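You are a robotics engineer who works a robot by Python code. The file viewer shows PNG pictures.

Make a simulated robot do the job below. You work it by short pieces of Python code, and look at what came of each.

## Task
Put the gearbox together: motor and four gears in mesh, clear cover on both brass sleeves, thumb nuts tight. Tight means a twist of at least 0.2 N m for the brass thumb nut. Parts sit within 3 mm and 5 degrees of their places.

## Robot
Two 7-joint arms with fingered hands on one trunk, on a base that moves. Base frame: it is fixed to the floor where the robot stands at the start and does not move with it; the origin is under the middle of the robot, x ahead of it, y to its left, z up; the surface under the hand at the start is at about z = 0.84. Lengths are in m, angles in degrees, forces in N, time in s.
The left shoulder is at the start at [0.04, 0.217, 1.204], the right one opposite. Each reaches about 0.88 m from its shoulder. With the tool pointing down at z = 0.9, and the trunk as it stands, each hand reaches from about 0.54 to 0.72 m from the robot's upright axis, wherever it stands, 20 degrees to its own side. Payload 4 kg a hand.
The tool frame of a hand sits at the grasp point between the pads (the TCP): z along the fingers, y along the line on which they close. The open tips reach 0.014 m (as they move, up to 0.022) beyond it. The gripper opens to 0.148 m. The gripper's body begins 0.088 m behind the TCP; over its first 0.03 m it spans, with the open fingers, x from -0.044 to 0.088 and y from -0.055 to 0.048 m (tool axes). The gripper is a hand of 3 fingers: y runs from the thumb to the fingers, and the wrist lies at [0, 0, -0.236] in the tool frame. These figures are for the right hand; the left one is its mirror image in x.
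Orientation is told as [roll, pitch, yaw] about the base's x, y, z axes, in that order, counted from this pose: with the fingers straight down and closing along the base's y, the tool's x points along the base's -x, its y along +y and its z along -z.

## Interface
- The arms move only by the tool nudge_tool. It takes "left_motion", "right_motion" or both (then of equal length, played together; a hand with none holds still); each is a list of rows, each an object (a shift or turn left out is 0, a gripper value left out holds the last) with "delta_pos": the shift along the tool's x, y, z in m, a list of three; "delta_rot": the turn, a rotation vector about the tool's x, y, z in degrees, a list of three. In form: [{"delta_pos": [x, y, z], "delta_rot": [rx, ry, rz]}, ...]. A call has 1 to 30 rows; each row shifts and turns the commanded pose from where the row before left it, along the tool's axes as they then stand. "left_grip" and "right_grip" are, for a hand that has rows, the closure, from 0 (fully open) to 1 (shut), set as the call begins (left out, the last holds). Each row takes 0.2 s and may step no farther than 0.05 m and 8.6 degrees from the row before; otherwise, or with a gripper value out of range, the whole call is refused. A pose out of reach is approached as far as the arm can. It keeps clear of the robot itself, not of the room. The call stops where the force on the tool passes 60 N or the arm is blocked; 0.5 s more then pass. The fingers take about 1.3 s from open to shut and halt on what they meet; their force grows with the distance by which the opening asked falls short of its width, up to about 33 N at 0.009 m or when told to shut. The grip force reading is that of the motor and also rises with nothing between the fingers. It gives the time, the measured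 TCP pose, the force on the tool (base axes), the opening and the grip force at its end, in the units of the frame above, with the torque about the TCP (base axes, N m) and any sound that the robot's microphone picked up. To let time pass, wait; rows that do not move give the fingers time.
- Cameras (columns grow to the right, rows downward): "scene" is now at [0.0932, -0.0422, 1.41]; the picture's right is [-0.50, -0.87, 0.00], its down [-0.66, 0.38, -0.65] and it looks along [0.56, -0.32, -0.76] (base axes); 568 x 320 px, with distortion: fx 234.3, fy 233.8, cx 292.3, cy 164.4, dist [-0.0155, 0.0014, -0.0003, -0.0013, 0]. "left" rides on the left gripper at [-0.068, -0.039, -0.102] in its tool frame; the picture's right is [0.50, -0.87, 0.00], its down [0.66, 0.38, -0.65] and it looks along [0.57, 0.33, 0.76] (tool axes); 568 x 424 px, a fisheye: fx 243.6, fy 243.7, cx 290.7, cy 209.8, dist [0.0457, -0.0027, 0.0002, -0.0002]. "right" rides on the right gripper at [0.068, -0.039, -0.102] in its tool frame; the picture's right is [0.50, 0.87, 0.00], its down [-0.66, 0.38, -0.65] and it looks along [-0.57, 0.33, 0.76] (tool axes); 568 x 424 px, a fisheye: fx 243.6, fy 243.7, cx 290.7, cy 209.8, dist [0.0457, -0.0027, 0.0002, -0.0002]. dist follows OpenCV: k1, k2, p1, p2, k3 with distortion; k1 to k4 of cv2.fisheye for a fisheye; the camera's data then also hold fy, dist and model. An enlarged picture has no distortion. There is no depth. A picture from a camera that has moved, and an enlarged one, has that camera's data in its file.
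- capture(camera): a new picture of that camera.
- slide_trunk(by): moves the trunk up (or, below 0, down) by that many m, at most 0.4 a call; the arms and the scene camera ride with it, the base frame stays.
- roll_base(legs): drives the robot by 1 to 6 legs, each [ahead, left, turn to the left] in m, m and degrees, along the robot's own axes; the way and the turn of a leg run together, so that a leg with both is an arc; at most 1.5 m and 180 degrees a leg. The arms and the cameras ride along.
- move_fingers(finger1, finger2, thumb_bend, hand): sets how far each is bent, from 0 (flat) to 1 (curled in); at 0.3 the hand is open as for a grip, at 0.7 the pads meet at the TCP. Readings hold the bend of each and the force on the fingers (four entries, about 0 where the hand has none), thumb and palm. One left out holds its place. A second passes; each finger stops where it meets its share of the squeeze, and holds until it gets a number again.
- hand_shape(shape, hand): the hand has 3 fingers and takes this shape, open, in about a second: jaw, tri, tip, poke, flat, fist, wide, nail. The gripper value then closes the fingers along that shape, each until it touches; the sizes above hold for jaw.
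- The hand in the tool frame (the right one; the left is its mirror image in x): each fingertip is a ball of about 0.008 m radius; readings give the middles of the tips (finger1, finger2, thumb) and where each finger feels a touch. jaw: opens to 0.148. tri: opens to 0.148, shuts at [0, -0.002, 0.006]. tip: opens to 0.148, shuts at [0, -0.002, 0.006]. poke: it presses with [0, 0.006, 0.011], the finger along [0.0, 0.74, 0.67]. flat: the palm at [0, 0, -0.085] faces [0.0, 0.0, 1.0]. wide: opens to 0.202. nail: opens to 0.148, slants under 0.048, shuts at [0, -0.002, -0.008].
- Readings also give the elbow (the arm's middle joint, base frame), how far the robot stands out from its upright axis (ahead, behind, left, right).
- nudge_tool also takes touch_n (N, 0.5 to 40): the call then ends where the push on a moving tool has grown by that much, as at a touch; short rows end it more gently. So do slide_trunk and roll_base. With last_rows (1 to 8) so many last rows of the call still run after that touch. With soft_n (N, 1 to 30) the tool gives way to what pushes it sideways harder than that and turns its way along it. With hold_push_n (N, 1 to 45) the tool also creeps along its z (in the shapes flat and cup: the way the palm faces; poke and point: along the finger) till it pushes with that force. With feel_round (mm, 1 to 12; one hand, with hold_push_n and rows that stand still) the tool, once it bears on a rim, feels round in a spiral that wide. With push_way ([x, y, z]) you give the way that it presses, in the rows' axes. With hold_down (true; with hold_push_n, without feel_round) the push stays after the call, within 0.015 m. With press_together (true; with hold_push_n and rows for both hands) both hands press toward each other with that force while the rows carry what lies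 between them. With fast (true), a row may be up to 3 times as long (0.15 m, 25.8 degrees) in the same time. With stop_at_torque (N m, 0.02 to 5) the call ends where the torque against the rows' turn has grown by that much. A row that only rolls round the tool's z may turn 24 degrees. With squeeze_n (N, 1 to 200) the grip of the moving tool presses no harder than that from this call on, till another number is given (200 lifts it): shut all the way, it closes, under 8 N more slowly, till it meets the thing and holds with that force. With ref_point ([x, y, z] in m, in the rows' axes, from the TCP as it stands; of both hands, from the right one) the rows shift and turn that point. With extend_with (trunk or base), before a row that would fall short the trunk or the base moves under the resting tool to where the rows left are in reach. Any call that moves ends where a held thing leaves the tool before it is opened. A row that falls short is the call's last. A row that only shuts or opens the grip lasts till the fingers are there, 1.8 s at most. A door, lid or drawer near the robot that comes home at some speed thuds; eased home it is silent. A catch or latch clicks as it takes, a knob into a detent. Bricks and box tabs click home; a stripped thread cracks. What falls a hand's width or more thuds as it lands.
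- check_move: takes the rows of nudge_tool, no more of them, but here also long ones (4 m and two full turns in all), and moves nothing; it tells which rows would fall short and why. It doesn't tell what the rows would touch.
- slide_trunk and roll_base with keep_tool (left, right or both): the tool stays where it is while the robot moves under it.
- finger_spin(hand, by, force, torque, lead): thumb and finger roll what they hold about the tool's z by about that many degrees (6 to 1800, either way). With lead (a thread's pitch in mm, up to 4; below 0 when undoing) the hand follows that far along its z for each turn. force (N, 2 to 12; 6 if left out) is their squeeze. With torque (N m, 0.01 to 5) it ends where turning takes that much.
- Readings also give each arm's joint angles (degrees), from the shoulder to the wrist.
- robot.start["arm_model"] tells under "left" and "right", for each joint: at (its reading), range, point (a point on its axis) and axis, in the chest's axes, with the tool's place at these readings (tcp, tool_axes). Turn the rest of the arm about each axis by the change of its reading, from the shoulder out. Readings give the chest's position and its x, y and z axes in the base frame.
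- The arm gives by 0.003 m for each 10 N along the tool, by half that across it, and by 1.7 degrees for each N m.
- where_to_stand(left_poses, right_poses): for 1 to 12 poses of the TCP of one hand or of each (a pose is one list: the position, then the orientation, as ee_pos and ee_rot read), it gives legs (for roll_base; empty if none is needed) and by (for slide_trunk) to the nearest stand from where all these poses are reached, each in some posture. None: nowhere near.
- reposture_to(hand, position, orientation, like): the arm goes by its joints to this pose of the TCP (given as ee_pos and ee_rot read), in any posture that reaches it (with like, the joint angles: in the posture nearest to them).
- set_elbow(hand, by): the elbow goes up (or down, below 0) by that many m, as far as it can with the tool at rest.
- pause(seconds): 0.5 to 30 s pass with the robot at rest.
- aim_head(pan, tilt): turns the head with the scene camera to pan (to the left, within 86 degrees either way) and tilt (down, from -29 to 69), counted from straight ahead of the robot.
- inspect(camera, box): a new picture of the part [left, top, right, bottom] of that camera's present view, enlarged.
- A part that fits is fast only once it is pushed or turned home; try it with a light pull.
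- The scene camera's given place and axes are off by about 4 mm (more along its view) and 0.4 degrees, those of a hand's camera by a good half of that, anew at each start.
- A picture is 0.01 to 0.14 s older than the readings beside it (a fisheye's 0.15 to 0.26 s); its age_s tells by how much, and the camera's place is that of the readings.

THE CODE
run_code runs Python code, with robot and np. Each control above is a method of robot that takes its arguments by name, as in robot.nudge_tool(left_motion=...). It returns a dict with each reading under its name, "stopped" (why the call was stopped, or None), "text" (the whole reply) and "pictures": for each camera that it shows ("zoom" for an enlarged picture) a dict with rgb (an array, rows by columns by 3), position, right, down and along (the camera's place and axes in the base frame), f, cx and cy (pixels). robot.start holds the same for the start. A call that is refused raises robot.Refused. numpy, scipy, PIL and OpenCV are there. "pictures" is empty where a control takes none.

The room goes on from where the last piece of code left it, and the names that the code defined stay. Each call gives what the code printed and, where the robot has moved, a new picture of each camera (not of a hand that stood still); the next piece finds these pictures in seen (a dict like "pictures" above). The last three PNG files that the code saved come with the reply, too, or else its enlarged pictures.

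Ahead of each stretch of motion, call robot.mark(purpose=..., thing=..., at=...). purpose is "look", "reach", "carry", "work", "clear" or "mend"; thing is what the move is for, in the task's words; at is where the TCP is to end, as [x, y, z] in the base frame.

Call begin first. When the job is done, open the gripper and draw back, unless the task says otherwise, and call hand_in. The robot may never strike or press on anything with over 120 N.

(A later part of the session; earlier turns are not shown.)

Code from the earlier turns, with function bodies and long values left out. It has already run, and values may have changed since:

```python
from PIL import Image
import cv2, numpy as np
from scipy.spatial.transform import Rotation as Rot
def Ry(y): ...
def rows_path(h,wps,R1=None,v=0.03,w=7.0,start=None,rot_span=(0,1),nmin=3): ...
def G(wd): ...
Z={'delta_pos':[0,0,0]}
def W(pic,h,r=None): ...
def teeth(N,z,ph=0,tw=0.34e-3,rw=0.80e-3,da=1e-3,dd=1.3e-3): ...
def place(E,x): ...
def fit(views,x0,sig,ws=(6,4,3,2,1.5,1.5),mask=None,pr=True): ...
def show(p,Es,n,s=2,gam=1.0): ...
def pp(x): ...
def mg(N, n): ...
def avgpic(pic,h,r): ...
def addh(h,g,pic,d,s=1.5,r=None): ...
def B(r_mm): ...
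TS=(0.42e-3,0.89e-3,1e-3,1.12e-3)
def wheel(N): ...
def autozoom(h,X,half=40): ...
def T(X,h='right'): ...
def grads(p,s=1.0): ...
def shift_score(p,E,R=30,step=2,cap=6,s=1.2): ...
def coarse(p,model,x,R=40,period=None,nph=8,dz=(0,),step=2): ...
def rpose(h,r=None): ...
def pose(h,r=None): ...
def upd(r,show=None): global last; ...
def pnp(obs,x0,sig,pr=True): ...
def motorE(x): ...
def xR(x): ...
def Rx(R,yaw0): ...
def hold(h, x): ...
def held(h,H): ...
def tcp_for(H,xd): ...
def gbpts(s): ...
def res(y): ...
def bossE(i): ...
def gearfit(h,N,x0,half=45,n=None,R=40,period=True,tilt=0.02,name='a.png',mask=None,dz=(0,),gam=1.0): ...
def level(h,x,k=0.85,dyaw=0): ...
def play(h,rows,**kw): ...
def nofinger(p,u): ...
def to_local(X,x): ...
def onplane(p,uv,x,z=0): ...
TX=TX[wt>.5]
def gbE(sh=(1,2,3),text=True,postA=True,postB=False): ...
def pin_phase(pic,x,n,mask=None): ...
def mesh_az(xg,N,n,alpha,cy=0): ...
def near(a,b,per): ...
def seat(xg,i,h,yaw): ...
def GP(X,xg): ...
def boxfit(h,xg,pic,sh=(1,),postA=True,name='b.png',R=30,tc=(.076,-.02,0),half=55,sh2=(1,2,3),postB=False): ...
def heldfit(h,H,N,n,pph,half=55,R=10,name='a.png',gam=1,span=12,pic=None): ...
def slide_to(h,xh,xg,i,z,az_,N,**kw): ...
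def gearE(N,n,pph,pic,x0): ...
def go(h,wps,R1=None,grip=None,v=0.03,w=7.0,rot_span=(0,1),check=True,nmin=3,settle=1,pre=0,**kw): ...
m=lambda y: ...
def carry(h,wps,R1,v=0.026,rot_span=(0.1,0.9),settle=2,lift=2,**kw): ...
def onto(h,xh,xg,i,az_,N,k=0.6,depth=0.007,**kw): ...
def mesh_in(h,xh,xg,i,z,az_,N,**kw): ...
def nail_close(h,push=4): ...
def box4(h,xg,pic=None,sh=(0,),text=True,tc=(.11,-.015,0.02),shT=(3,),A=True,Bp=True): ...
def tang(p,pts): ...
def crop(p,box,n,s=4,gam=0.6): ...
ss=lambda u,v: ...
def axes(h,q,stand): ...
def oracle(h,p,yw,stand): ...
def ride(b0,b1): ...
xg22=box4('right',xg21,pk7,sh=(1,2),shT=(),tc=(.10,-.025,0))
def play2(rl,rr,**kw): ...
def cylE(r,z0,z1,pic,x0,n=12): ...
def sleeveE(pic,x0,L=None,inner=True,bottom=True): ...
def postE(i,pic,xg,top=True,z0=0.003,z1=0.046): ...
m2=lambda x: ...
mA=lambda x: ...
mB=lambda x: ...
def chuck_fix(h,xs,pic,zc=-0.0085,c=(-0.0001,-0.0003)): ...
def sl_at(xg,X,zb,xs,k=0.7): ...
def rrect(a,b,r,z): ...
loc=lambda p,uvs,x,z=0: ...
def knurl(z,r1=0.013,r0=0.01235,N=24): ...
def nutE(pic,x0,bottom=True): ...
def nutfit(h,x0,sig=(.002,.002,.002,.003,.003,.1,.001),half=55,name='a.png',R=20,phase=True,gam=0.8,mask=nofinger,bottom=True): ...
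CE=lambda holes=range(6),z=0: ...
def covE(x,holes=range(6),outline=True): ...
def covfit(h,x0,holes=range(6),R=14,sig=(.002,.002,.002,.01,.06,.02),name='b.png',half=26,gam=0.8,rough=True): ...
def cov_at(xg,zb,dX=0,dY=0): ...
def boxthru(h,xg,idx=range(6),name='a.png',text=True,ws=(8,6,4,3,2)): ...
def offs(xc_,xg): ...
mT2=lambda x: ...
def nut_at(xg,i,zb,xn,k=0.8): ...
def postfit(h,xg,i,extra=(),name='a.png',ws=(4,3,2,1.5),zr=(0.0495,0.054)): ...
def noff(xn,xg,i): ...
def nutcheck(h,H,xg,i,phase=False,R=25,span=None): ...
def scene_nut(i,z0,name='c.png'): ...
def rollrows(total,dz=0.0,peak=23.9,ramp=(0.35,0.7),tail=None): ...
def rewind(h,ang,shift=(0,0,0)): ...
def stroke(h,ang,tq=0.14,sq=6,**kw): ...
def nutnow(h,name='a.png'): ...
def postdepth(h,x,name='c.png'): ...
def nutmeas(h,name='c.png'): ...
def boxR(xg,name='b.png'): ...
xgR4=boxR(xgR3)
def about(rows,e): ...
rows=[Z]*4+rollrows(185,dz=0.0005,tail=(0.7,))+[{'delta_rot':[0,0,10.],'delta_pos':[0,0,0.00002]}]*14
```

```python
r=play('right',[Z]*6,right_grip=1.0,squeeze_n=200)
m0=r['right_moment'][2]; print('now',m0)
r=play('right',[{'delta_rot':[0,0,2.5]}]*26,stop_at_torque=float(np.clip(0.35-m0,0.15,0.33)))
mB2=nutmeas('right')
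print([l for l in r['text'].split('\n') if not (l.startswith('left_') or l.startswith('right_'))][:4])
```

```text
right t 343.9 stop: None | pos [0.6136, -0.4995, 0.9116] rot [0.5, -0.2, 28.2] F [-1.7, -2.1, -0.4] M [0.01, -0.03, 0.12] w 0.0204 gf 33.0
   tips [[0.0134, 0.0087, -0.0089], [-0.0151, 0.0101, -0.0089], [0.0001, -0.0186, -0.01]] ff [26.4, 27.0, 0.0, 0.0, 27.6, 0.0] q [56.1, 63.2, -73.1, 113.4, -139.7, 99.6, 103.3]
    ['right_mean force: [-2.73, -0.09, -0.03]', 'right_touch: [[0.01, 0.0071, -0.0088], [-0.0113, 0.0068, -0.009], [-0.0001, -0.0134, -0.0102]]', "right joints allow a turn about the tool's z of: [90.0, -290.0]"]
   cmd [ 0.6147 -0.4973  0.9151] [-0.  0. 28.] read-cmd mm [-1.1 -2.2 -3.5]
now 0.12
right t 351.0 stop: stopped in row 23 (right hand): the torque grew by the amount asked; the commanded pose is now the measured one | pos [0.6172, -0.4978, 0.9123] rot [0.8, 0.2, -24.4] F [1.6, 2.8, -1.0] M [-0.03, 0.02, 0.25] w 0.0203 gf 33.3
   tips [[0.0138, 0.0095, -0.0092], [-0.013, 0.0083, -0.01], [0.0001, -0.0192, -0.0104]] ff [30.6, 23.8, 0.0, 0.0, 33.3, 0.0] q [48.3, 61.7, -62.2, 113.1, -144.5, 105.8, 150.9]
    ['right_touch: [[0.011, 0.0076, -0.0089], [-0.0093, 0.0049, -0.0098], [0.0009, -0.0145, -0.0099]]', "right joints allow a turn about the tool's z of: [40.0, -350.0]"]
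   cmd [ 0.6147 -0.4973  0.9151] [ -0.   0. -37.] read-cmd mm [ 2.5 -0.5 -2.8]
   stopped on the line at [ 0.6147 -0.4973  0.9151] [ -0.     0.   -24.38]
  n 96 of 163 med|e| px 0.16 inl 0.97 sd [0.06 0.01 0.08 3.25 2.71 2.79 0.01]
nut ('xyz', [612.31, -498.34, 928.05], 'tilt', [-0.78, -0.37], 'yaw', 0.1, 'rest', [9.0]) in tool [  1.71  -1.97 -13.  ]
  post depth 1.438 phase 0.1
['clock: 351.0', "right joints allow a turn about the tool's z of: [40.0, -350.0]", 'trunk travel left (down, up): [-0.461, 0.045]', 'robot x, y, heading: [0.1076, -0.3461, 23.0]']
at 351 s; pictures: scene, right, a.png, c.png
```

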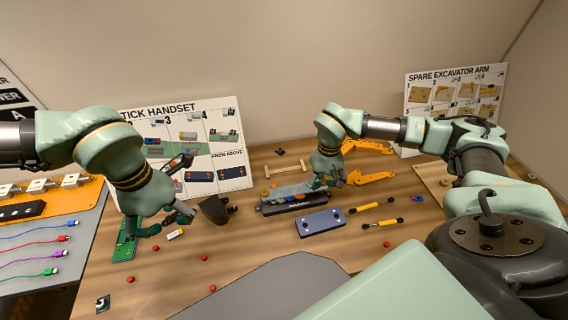

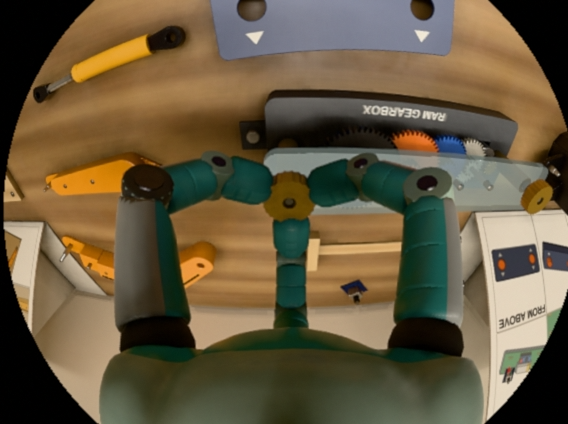

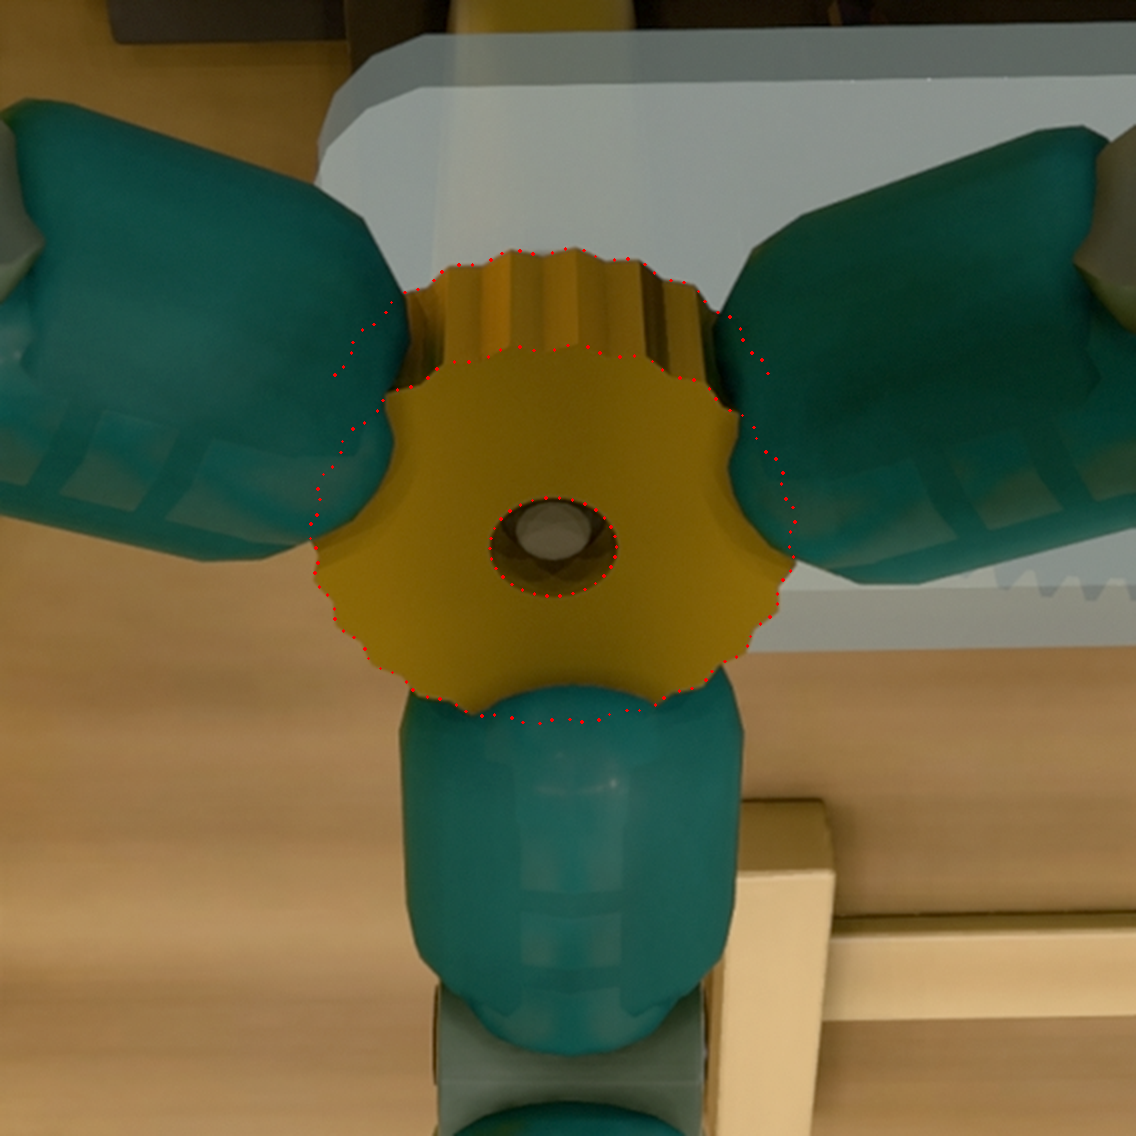

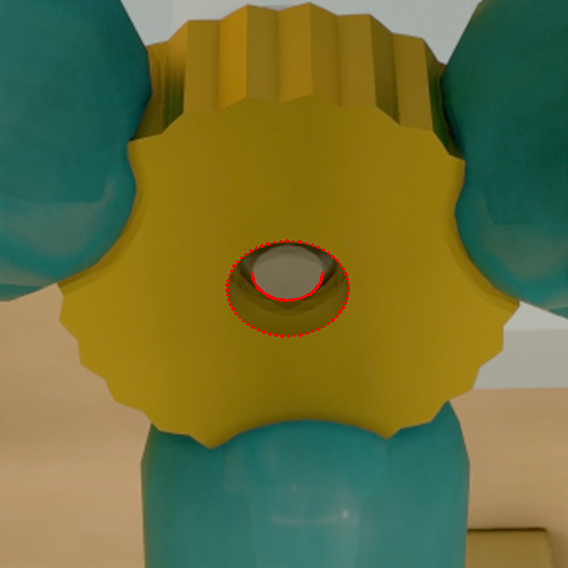

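```python
p,R=pose('right')
robot.mark(purpose='clear',thing='brass thumb nut',at=(p+[0,0,0.06]).tolist())
r=go('right',[p+[0,0,0.06]],grip=G(0.038),pre=2,v=0.016,settle=1)
xB,pn=nutfit('right',np.r_[mB2[0][:3],0,0,mB2[0][5],0.009],sig=(.002,.002,.002,.03,.03,.1,.00001),R=40,half=36,name='t.png'); print('phase',np.degrees(xB[5])%15)
import os; os.remove('t.png')
pv=W(autozoom('right',GP([0.08,0,0.03],xgR4),105),'right'); show(pv,[],'a.png',2,0.8)
pq=W(autozoom('scene',GP([.067,0,.035],xg22),28),'scene'); show(pq,[],'b.png',2,0.8)
```

```text
right t 353.9 stop: None | pos [0.6159, -0.4988, 0.9734] rot [0.7, 0.2, -24.8] F [-0.9, -0.1, 0.3] M [-0.03, -0.01, -0.01] w 0.0388 gf 0.0
   tips [[0.0226, 0.014, -0.0079], [-0.0233, 0.0131, -0.0081], [0.001, -0.0279, -0.0077]] ff [0.1, 0.1, 0.0, 0.0, 0.0, 0.1] q [55.6, 63.7, -61.1, 117.0, -142.0, 114.4, 149.0]
    ["right joints allow a turn about the tool's z of: [40.0, -340.0]"]
   cmd [ 0.6147 -0.4973  0.9751] [ -0.     0.   -24.38] read-cmd mm [ 1.2 -1.5 -1.7]
  n 157 of 163 med|e| px 0.19 inl 0.95 sd [0.03 0.01 0.07 2.19 1.74 1.41 0.01]
nut ('xyz', [612.73, -498.21, 930.39], 'tilt', [-0.82, -0.3], 'yaw', 1.0, 'rest', [9.0]) in tool [ 1.38 -1.67 44.66]
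phase 1.0014662226690925
at 354 s; pictures: scene, right, a.png, b.png
```

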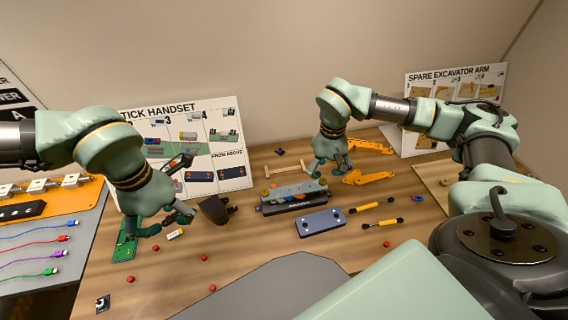

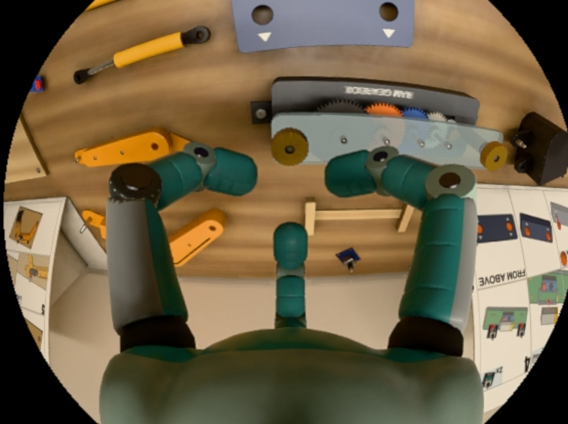

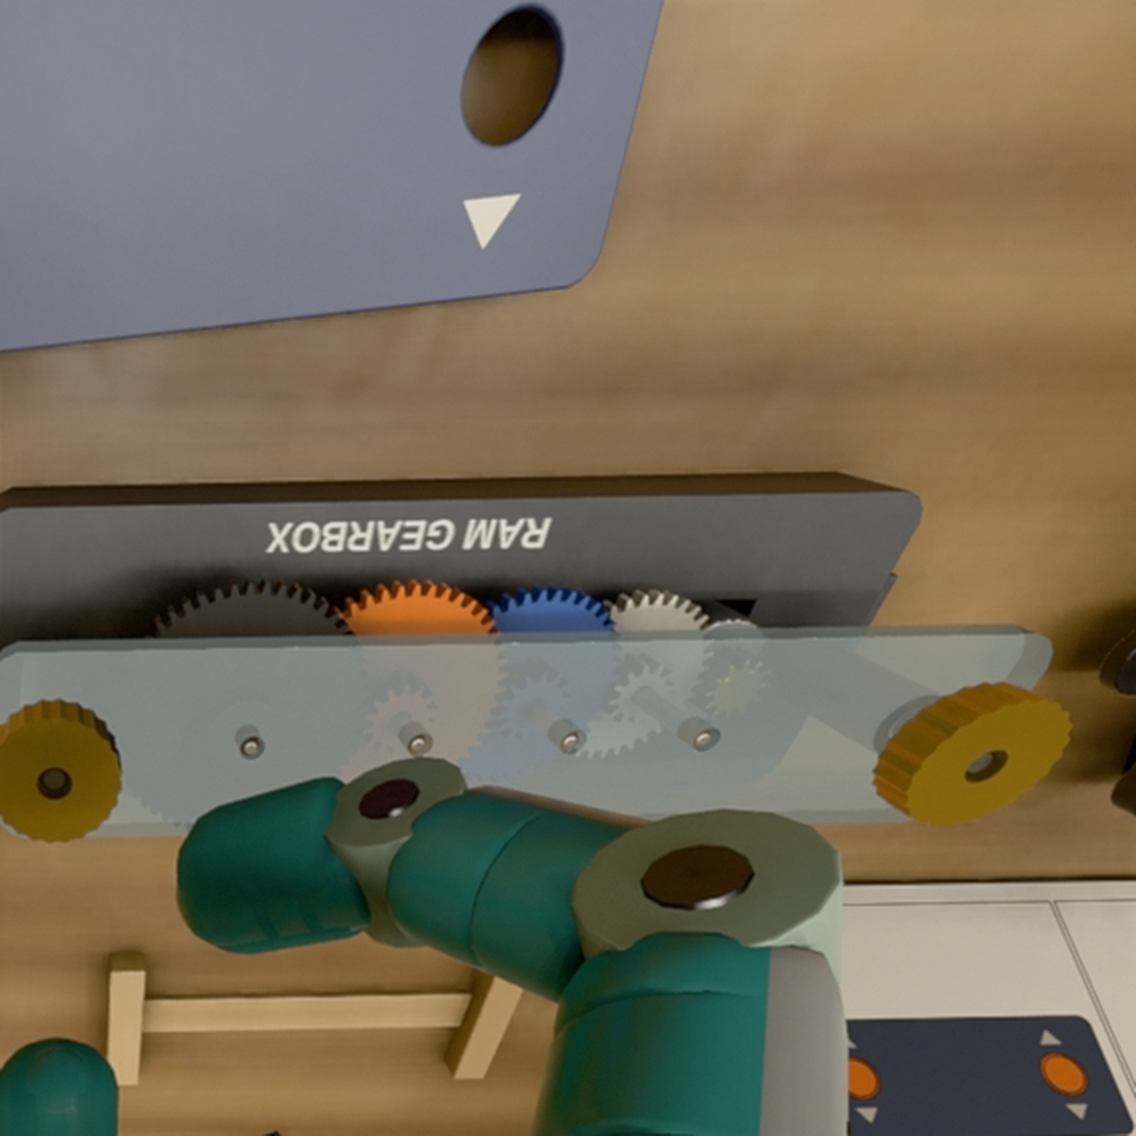

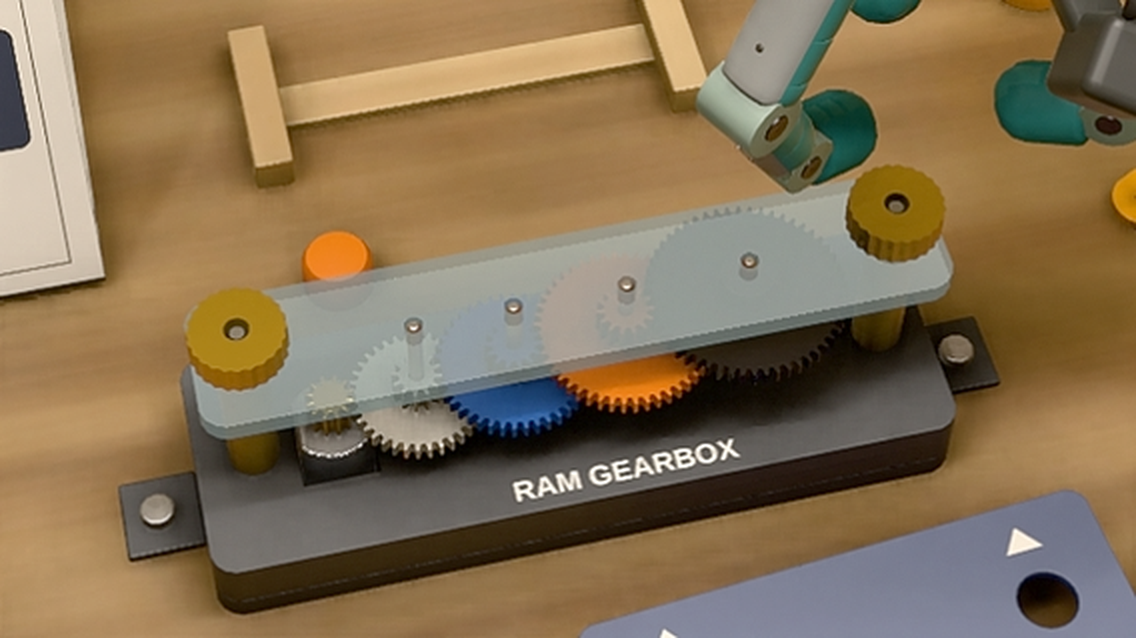

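```python
pT=W(autozoom('right',GP([0.075,-0.024,0.012],xgR4),58),'right'); mF=lambda x: place(TX,x)
x=coarse(pT,mF,xgR4,30,step=1); pU=W(autozoom('right',GP([0.07,0,0.047],xgR4),70),'right'); mU=gbE((0,1,2,3),False,False)
xgF=fit([(pT,mF),(pU,mU)],x,[.002,.002,.002,.01,.01,.01],ws=(8,6,4,3,2,1.5),mask=nofinger); print(pp(xgF))
Es=[mF(xgF)]
for i,(N,hz) in enumerate([(36,0.0152),(42,0.0214),(48,0.0278),(54,0.0335)]):
    best=(-1,)
    for dz in np.arange(-0.003,0.0031,0.0002):
        for a in np.arange(0,1,1/12)*360/N:
            E=place(teeth(N,0,0,*TS),seat(xgF,i,hz+dz,a)); l=to_local(E[:,:3],xgF); E=E[l[:,1]<-(N/2*1e-3)*0.72]
            sc,D=shift_score(pT,E,1,1,s=1.0)
            if sc>best[0]: best=(sc,dz,a,E)
    print('wheel',N,'top at',round((hz+best[1])*1000,1),'expected',hz*1000); Es.append(best[3])
show(pT,Es,'a.png',2,0.7)
print('nut B',np.round((to_local(xB[:3],xgF)-[0.156,0,0])*1000,1))
za=scene_nut(0,0.061,'b.png'); zb=scene_nut(5,0.061,'c.png')
```

```text
n 306 of 306 med|e| px 0.18 inl 0.89 sd [0.07 0.05 0.12 1.08 1.36 0.84]
('xyz', [595.33, -343.78, 866.31], 'tilt', [-0.39, -0.16], 'yaw', -83.3, 'rest', [])
wheel 36 top at 16.4 expected 15.2
wheel 42 top at 22.2 expected 21.4
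wheel 48 top at 27.8 expected 27.799999999999997
wheel 54 top at 35.7 expected 33.5
nut B [-0.1 -0.6 63. ]
scene: nut top at 62.32 miss [0.1, 0.1]
scene: nut top at 60.89 miss [0.0, 0.0]
at 354 s; pictures: a.png, b.png, c.png
```

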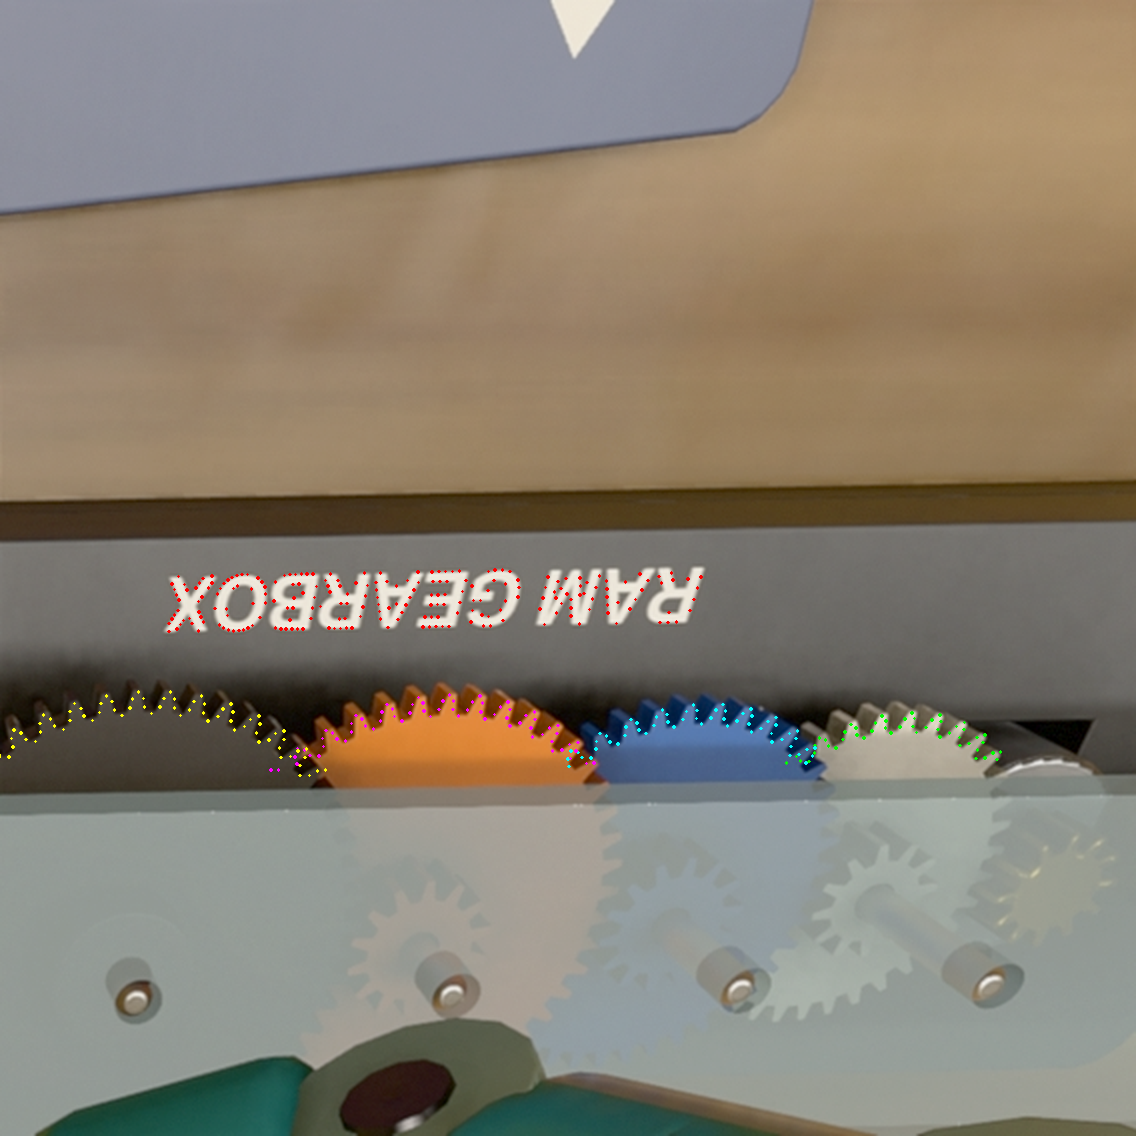

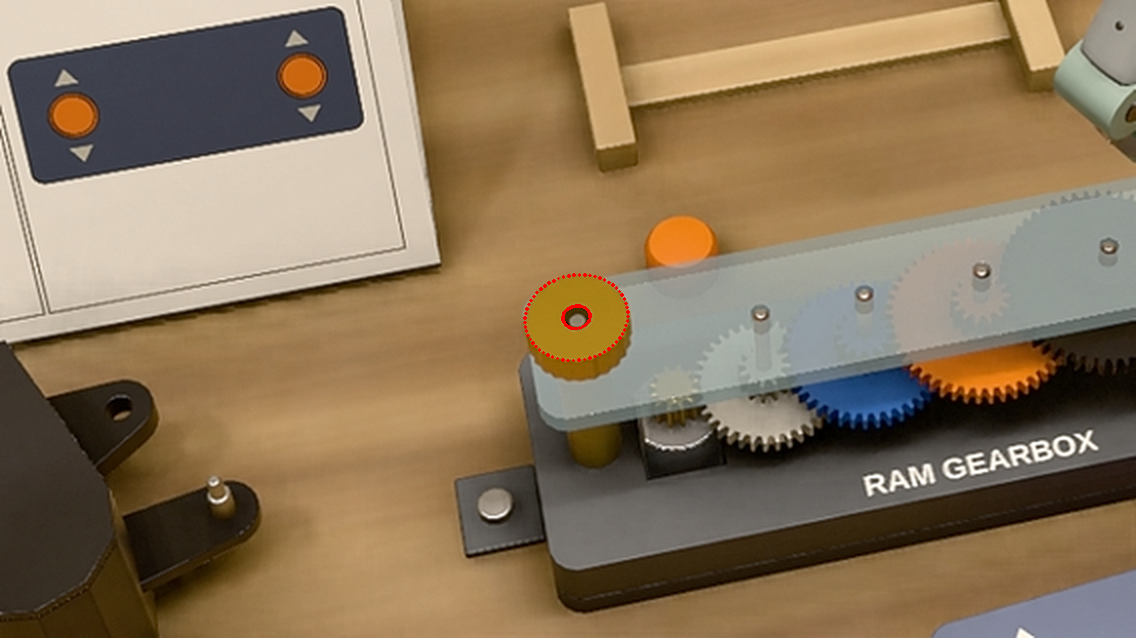

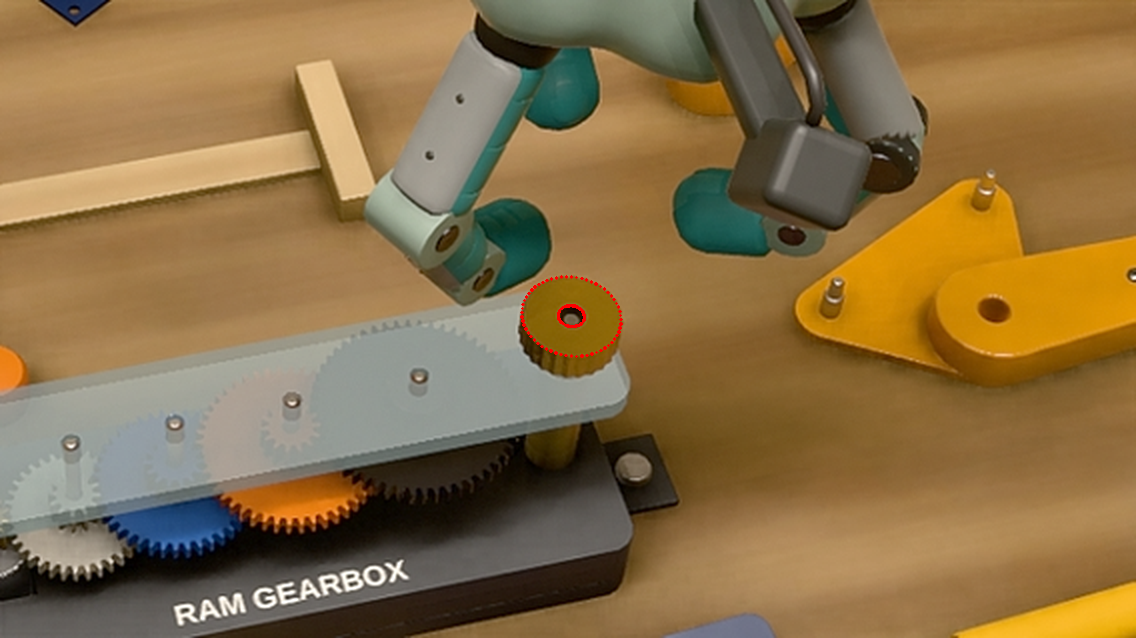

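```python
p,R=pose('right'); rest=np.array([0.56,-0.62,1.06])
robot.mark(purpose='clear',thing='gearbox',at=rest.tolist())
rr=rows_path('right',[p+[-0.008,-0.02,0.04],rest],Ry(0),0.03)
r=play2([Z]*len(rr),rr,left_grip=0.0,right_grip=0.0)
c=robot.capture(camera='scene')['pictures']['scene']; Image.fromarray(c['rgb']).resize((1136,640),Image.LANCZOS).save('a.png')
pq=W(autozoom('scene',GP([.067,0,.035],xg22),30),'scene'); show(pq,[],'b.png',2,0.8)
```

```text
left t 355.9 stop: None | pos [0.4716, -0.1244, 1.0382] rot [-0.2, -0.2, -15.6] F [-0.4, 0.3, -1.3] M [0.03, 0.0, 0.03] w 0.1462 gf 0.0
   tips [[-0.0713, 0.0409, 0.0063], [0.0707, 0.0412, 0.0063], [-0.0004, -0.0811, 0.0059]] ff [0.1, 0.0, 0.1, 0.1, 0.0, 0.0] q [107.8, 19.8, -117.3, 113.2, -103.2, 75.7, -62.3]
    ["left joints allow a turn about the tool's z of: [110.0, -270.0]", "right joints allow a turn about the tool's z of: [50.0, -280.0]"]
   cmd [ 0.47 -0.12  1.04] [  0.   0. -15.] read-cmd mm [ 1.6 -4.4 -1.8]
right t 355.9 stop: None | pos [0.5599, -0.6225, 1.0567] rot [0.7, -0.3, -0.3] F [-0.4, 0.7, -0.4] M [0.03, -0.01, -0.03] w 0.1468 gf 0.1
   tips [[0.0702, 0.0413, 0.006], [-0.071, 0.0415, 0.0062], [-0.0002, -0.0816, 0.0062]] ff [0.0, 0.1, 0.0, 0.0, 0.1, 0.0] q [59.1, 90.1, -59.3, 128.6, -124.7, 108.1, 117.2]
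    ["left joints allow a turn about the tool's z of: [110.0, -270.0]", "right joints allow a turn about the tool's z of: [50.0, -280.0]"]
   cmd [ 0.56 -0.62  1.06] [-0.  0.  0.] read-cmd mm [-0.1 -2.5 -3.3]
at 356 s; pictures: scene, right, left, a.png, b.png
```

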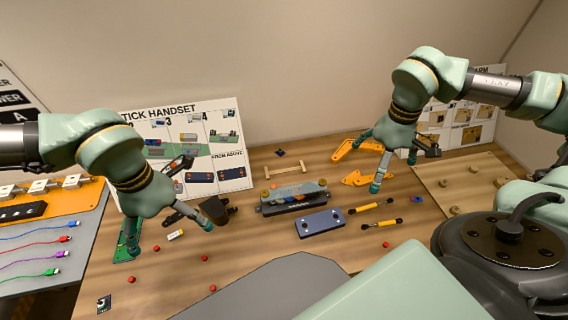

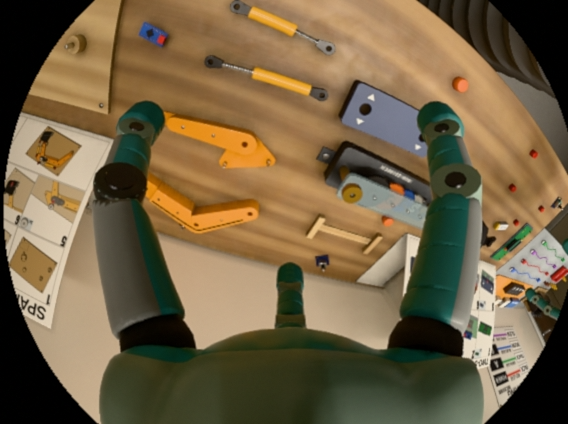

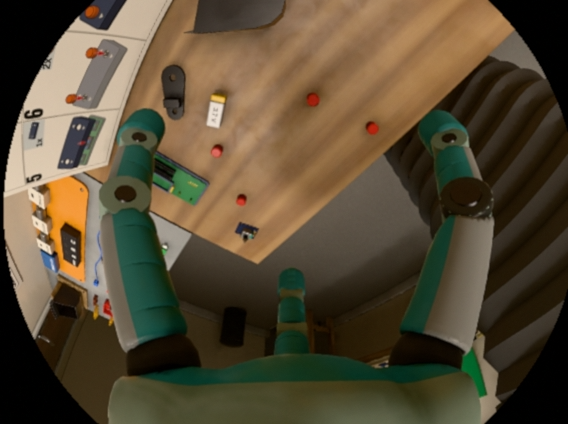

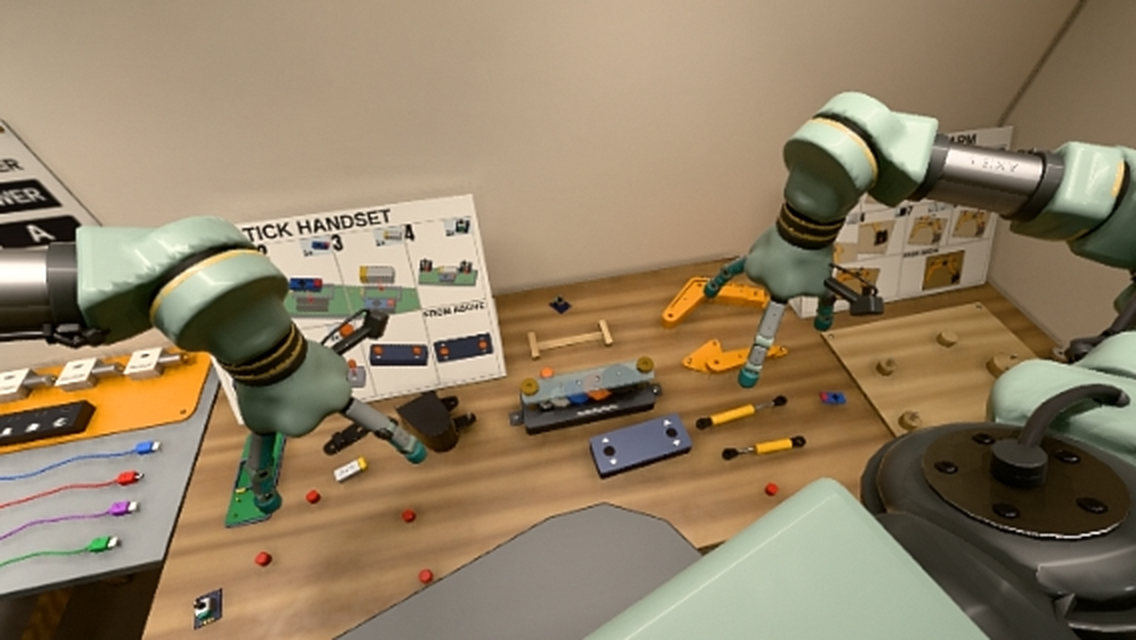

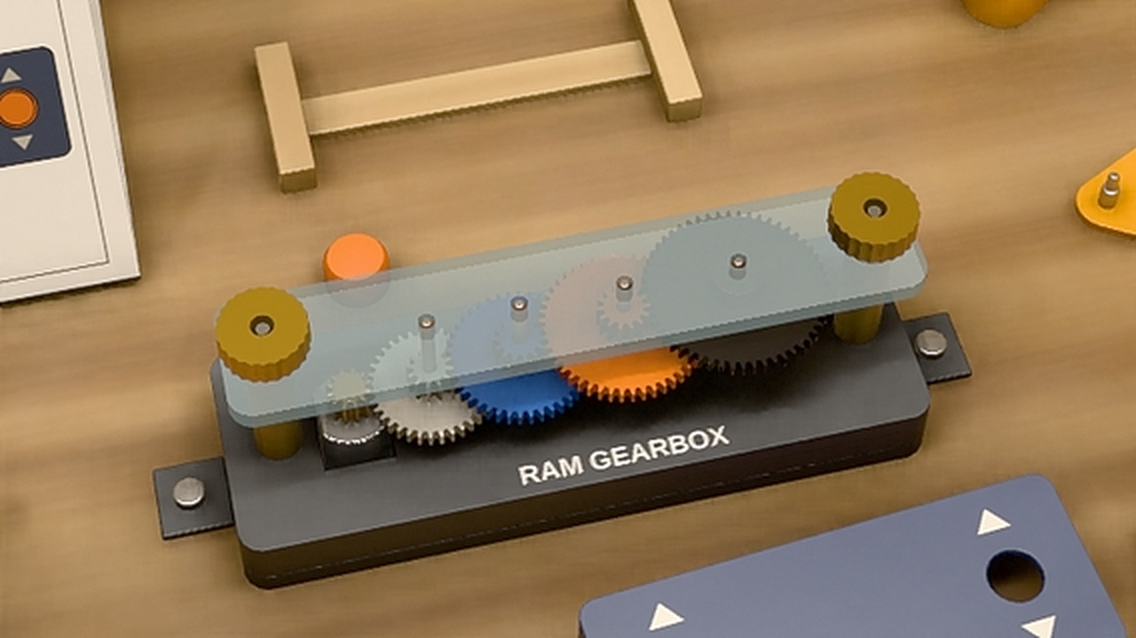

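Request:
hand_in()

```text
Handed in.
```

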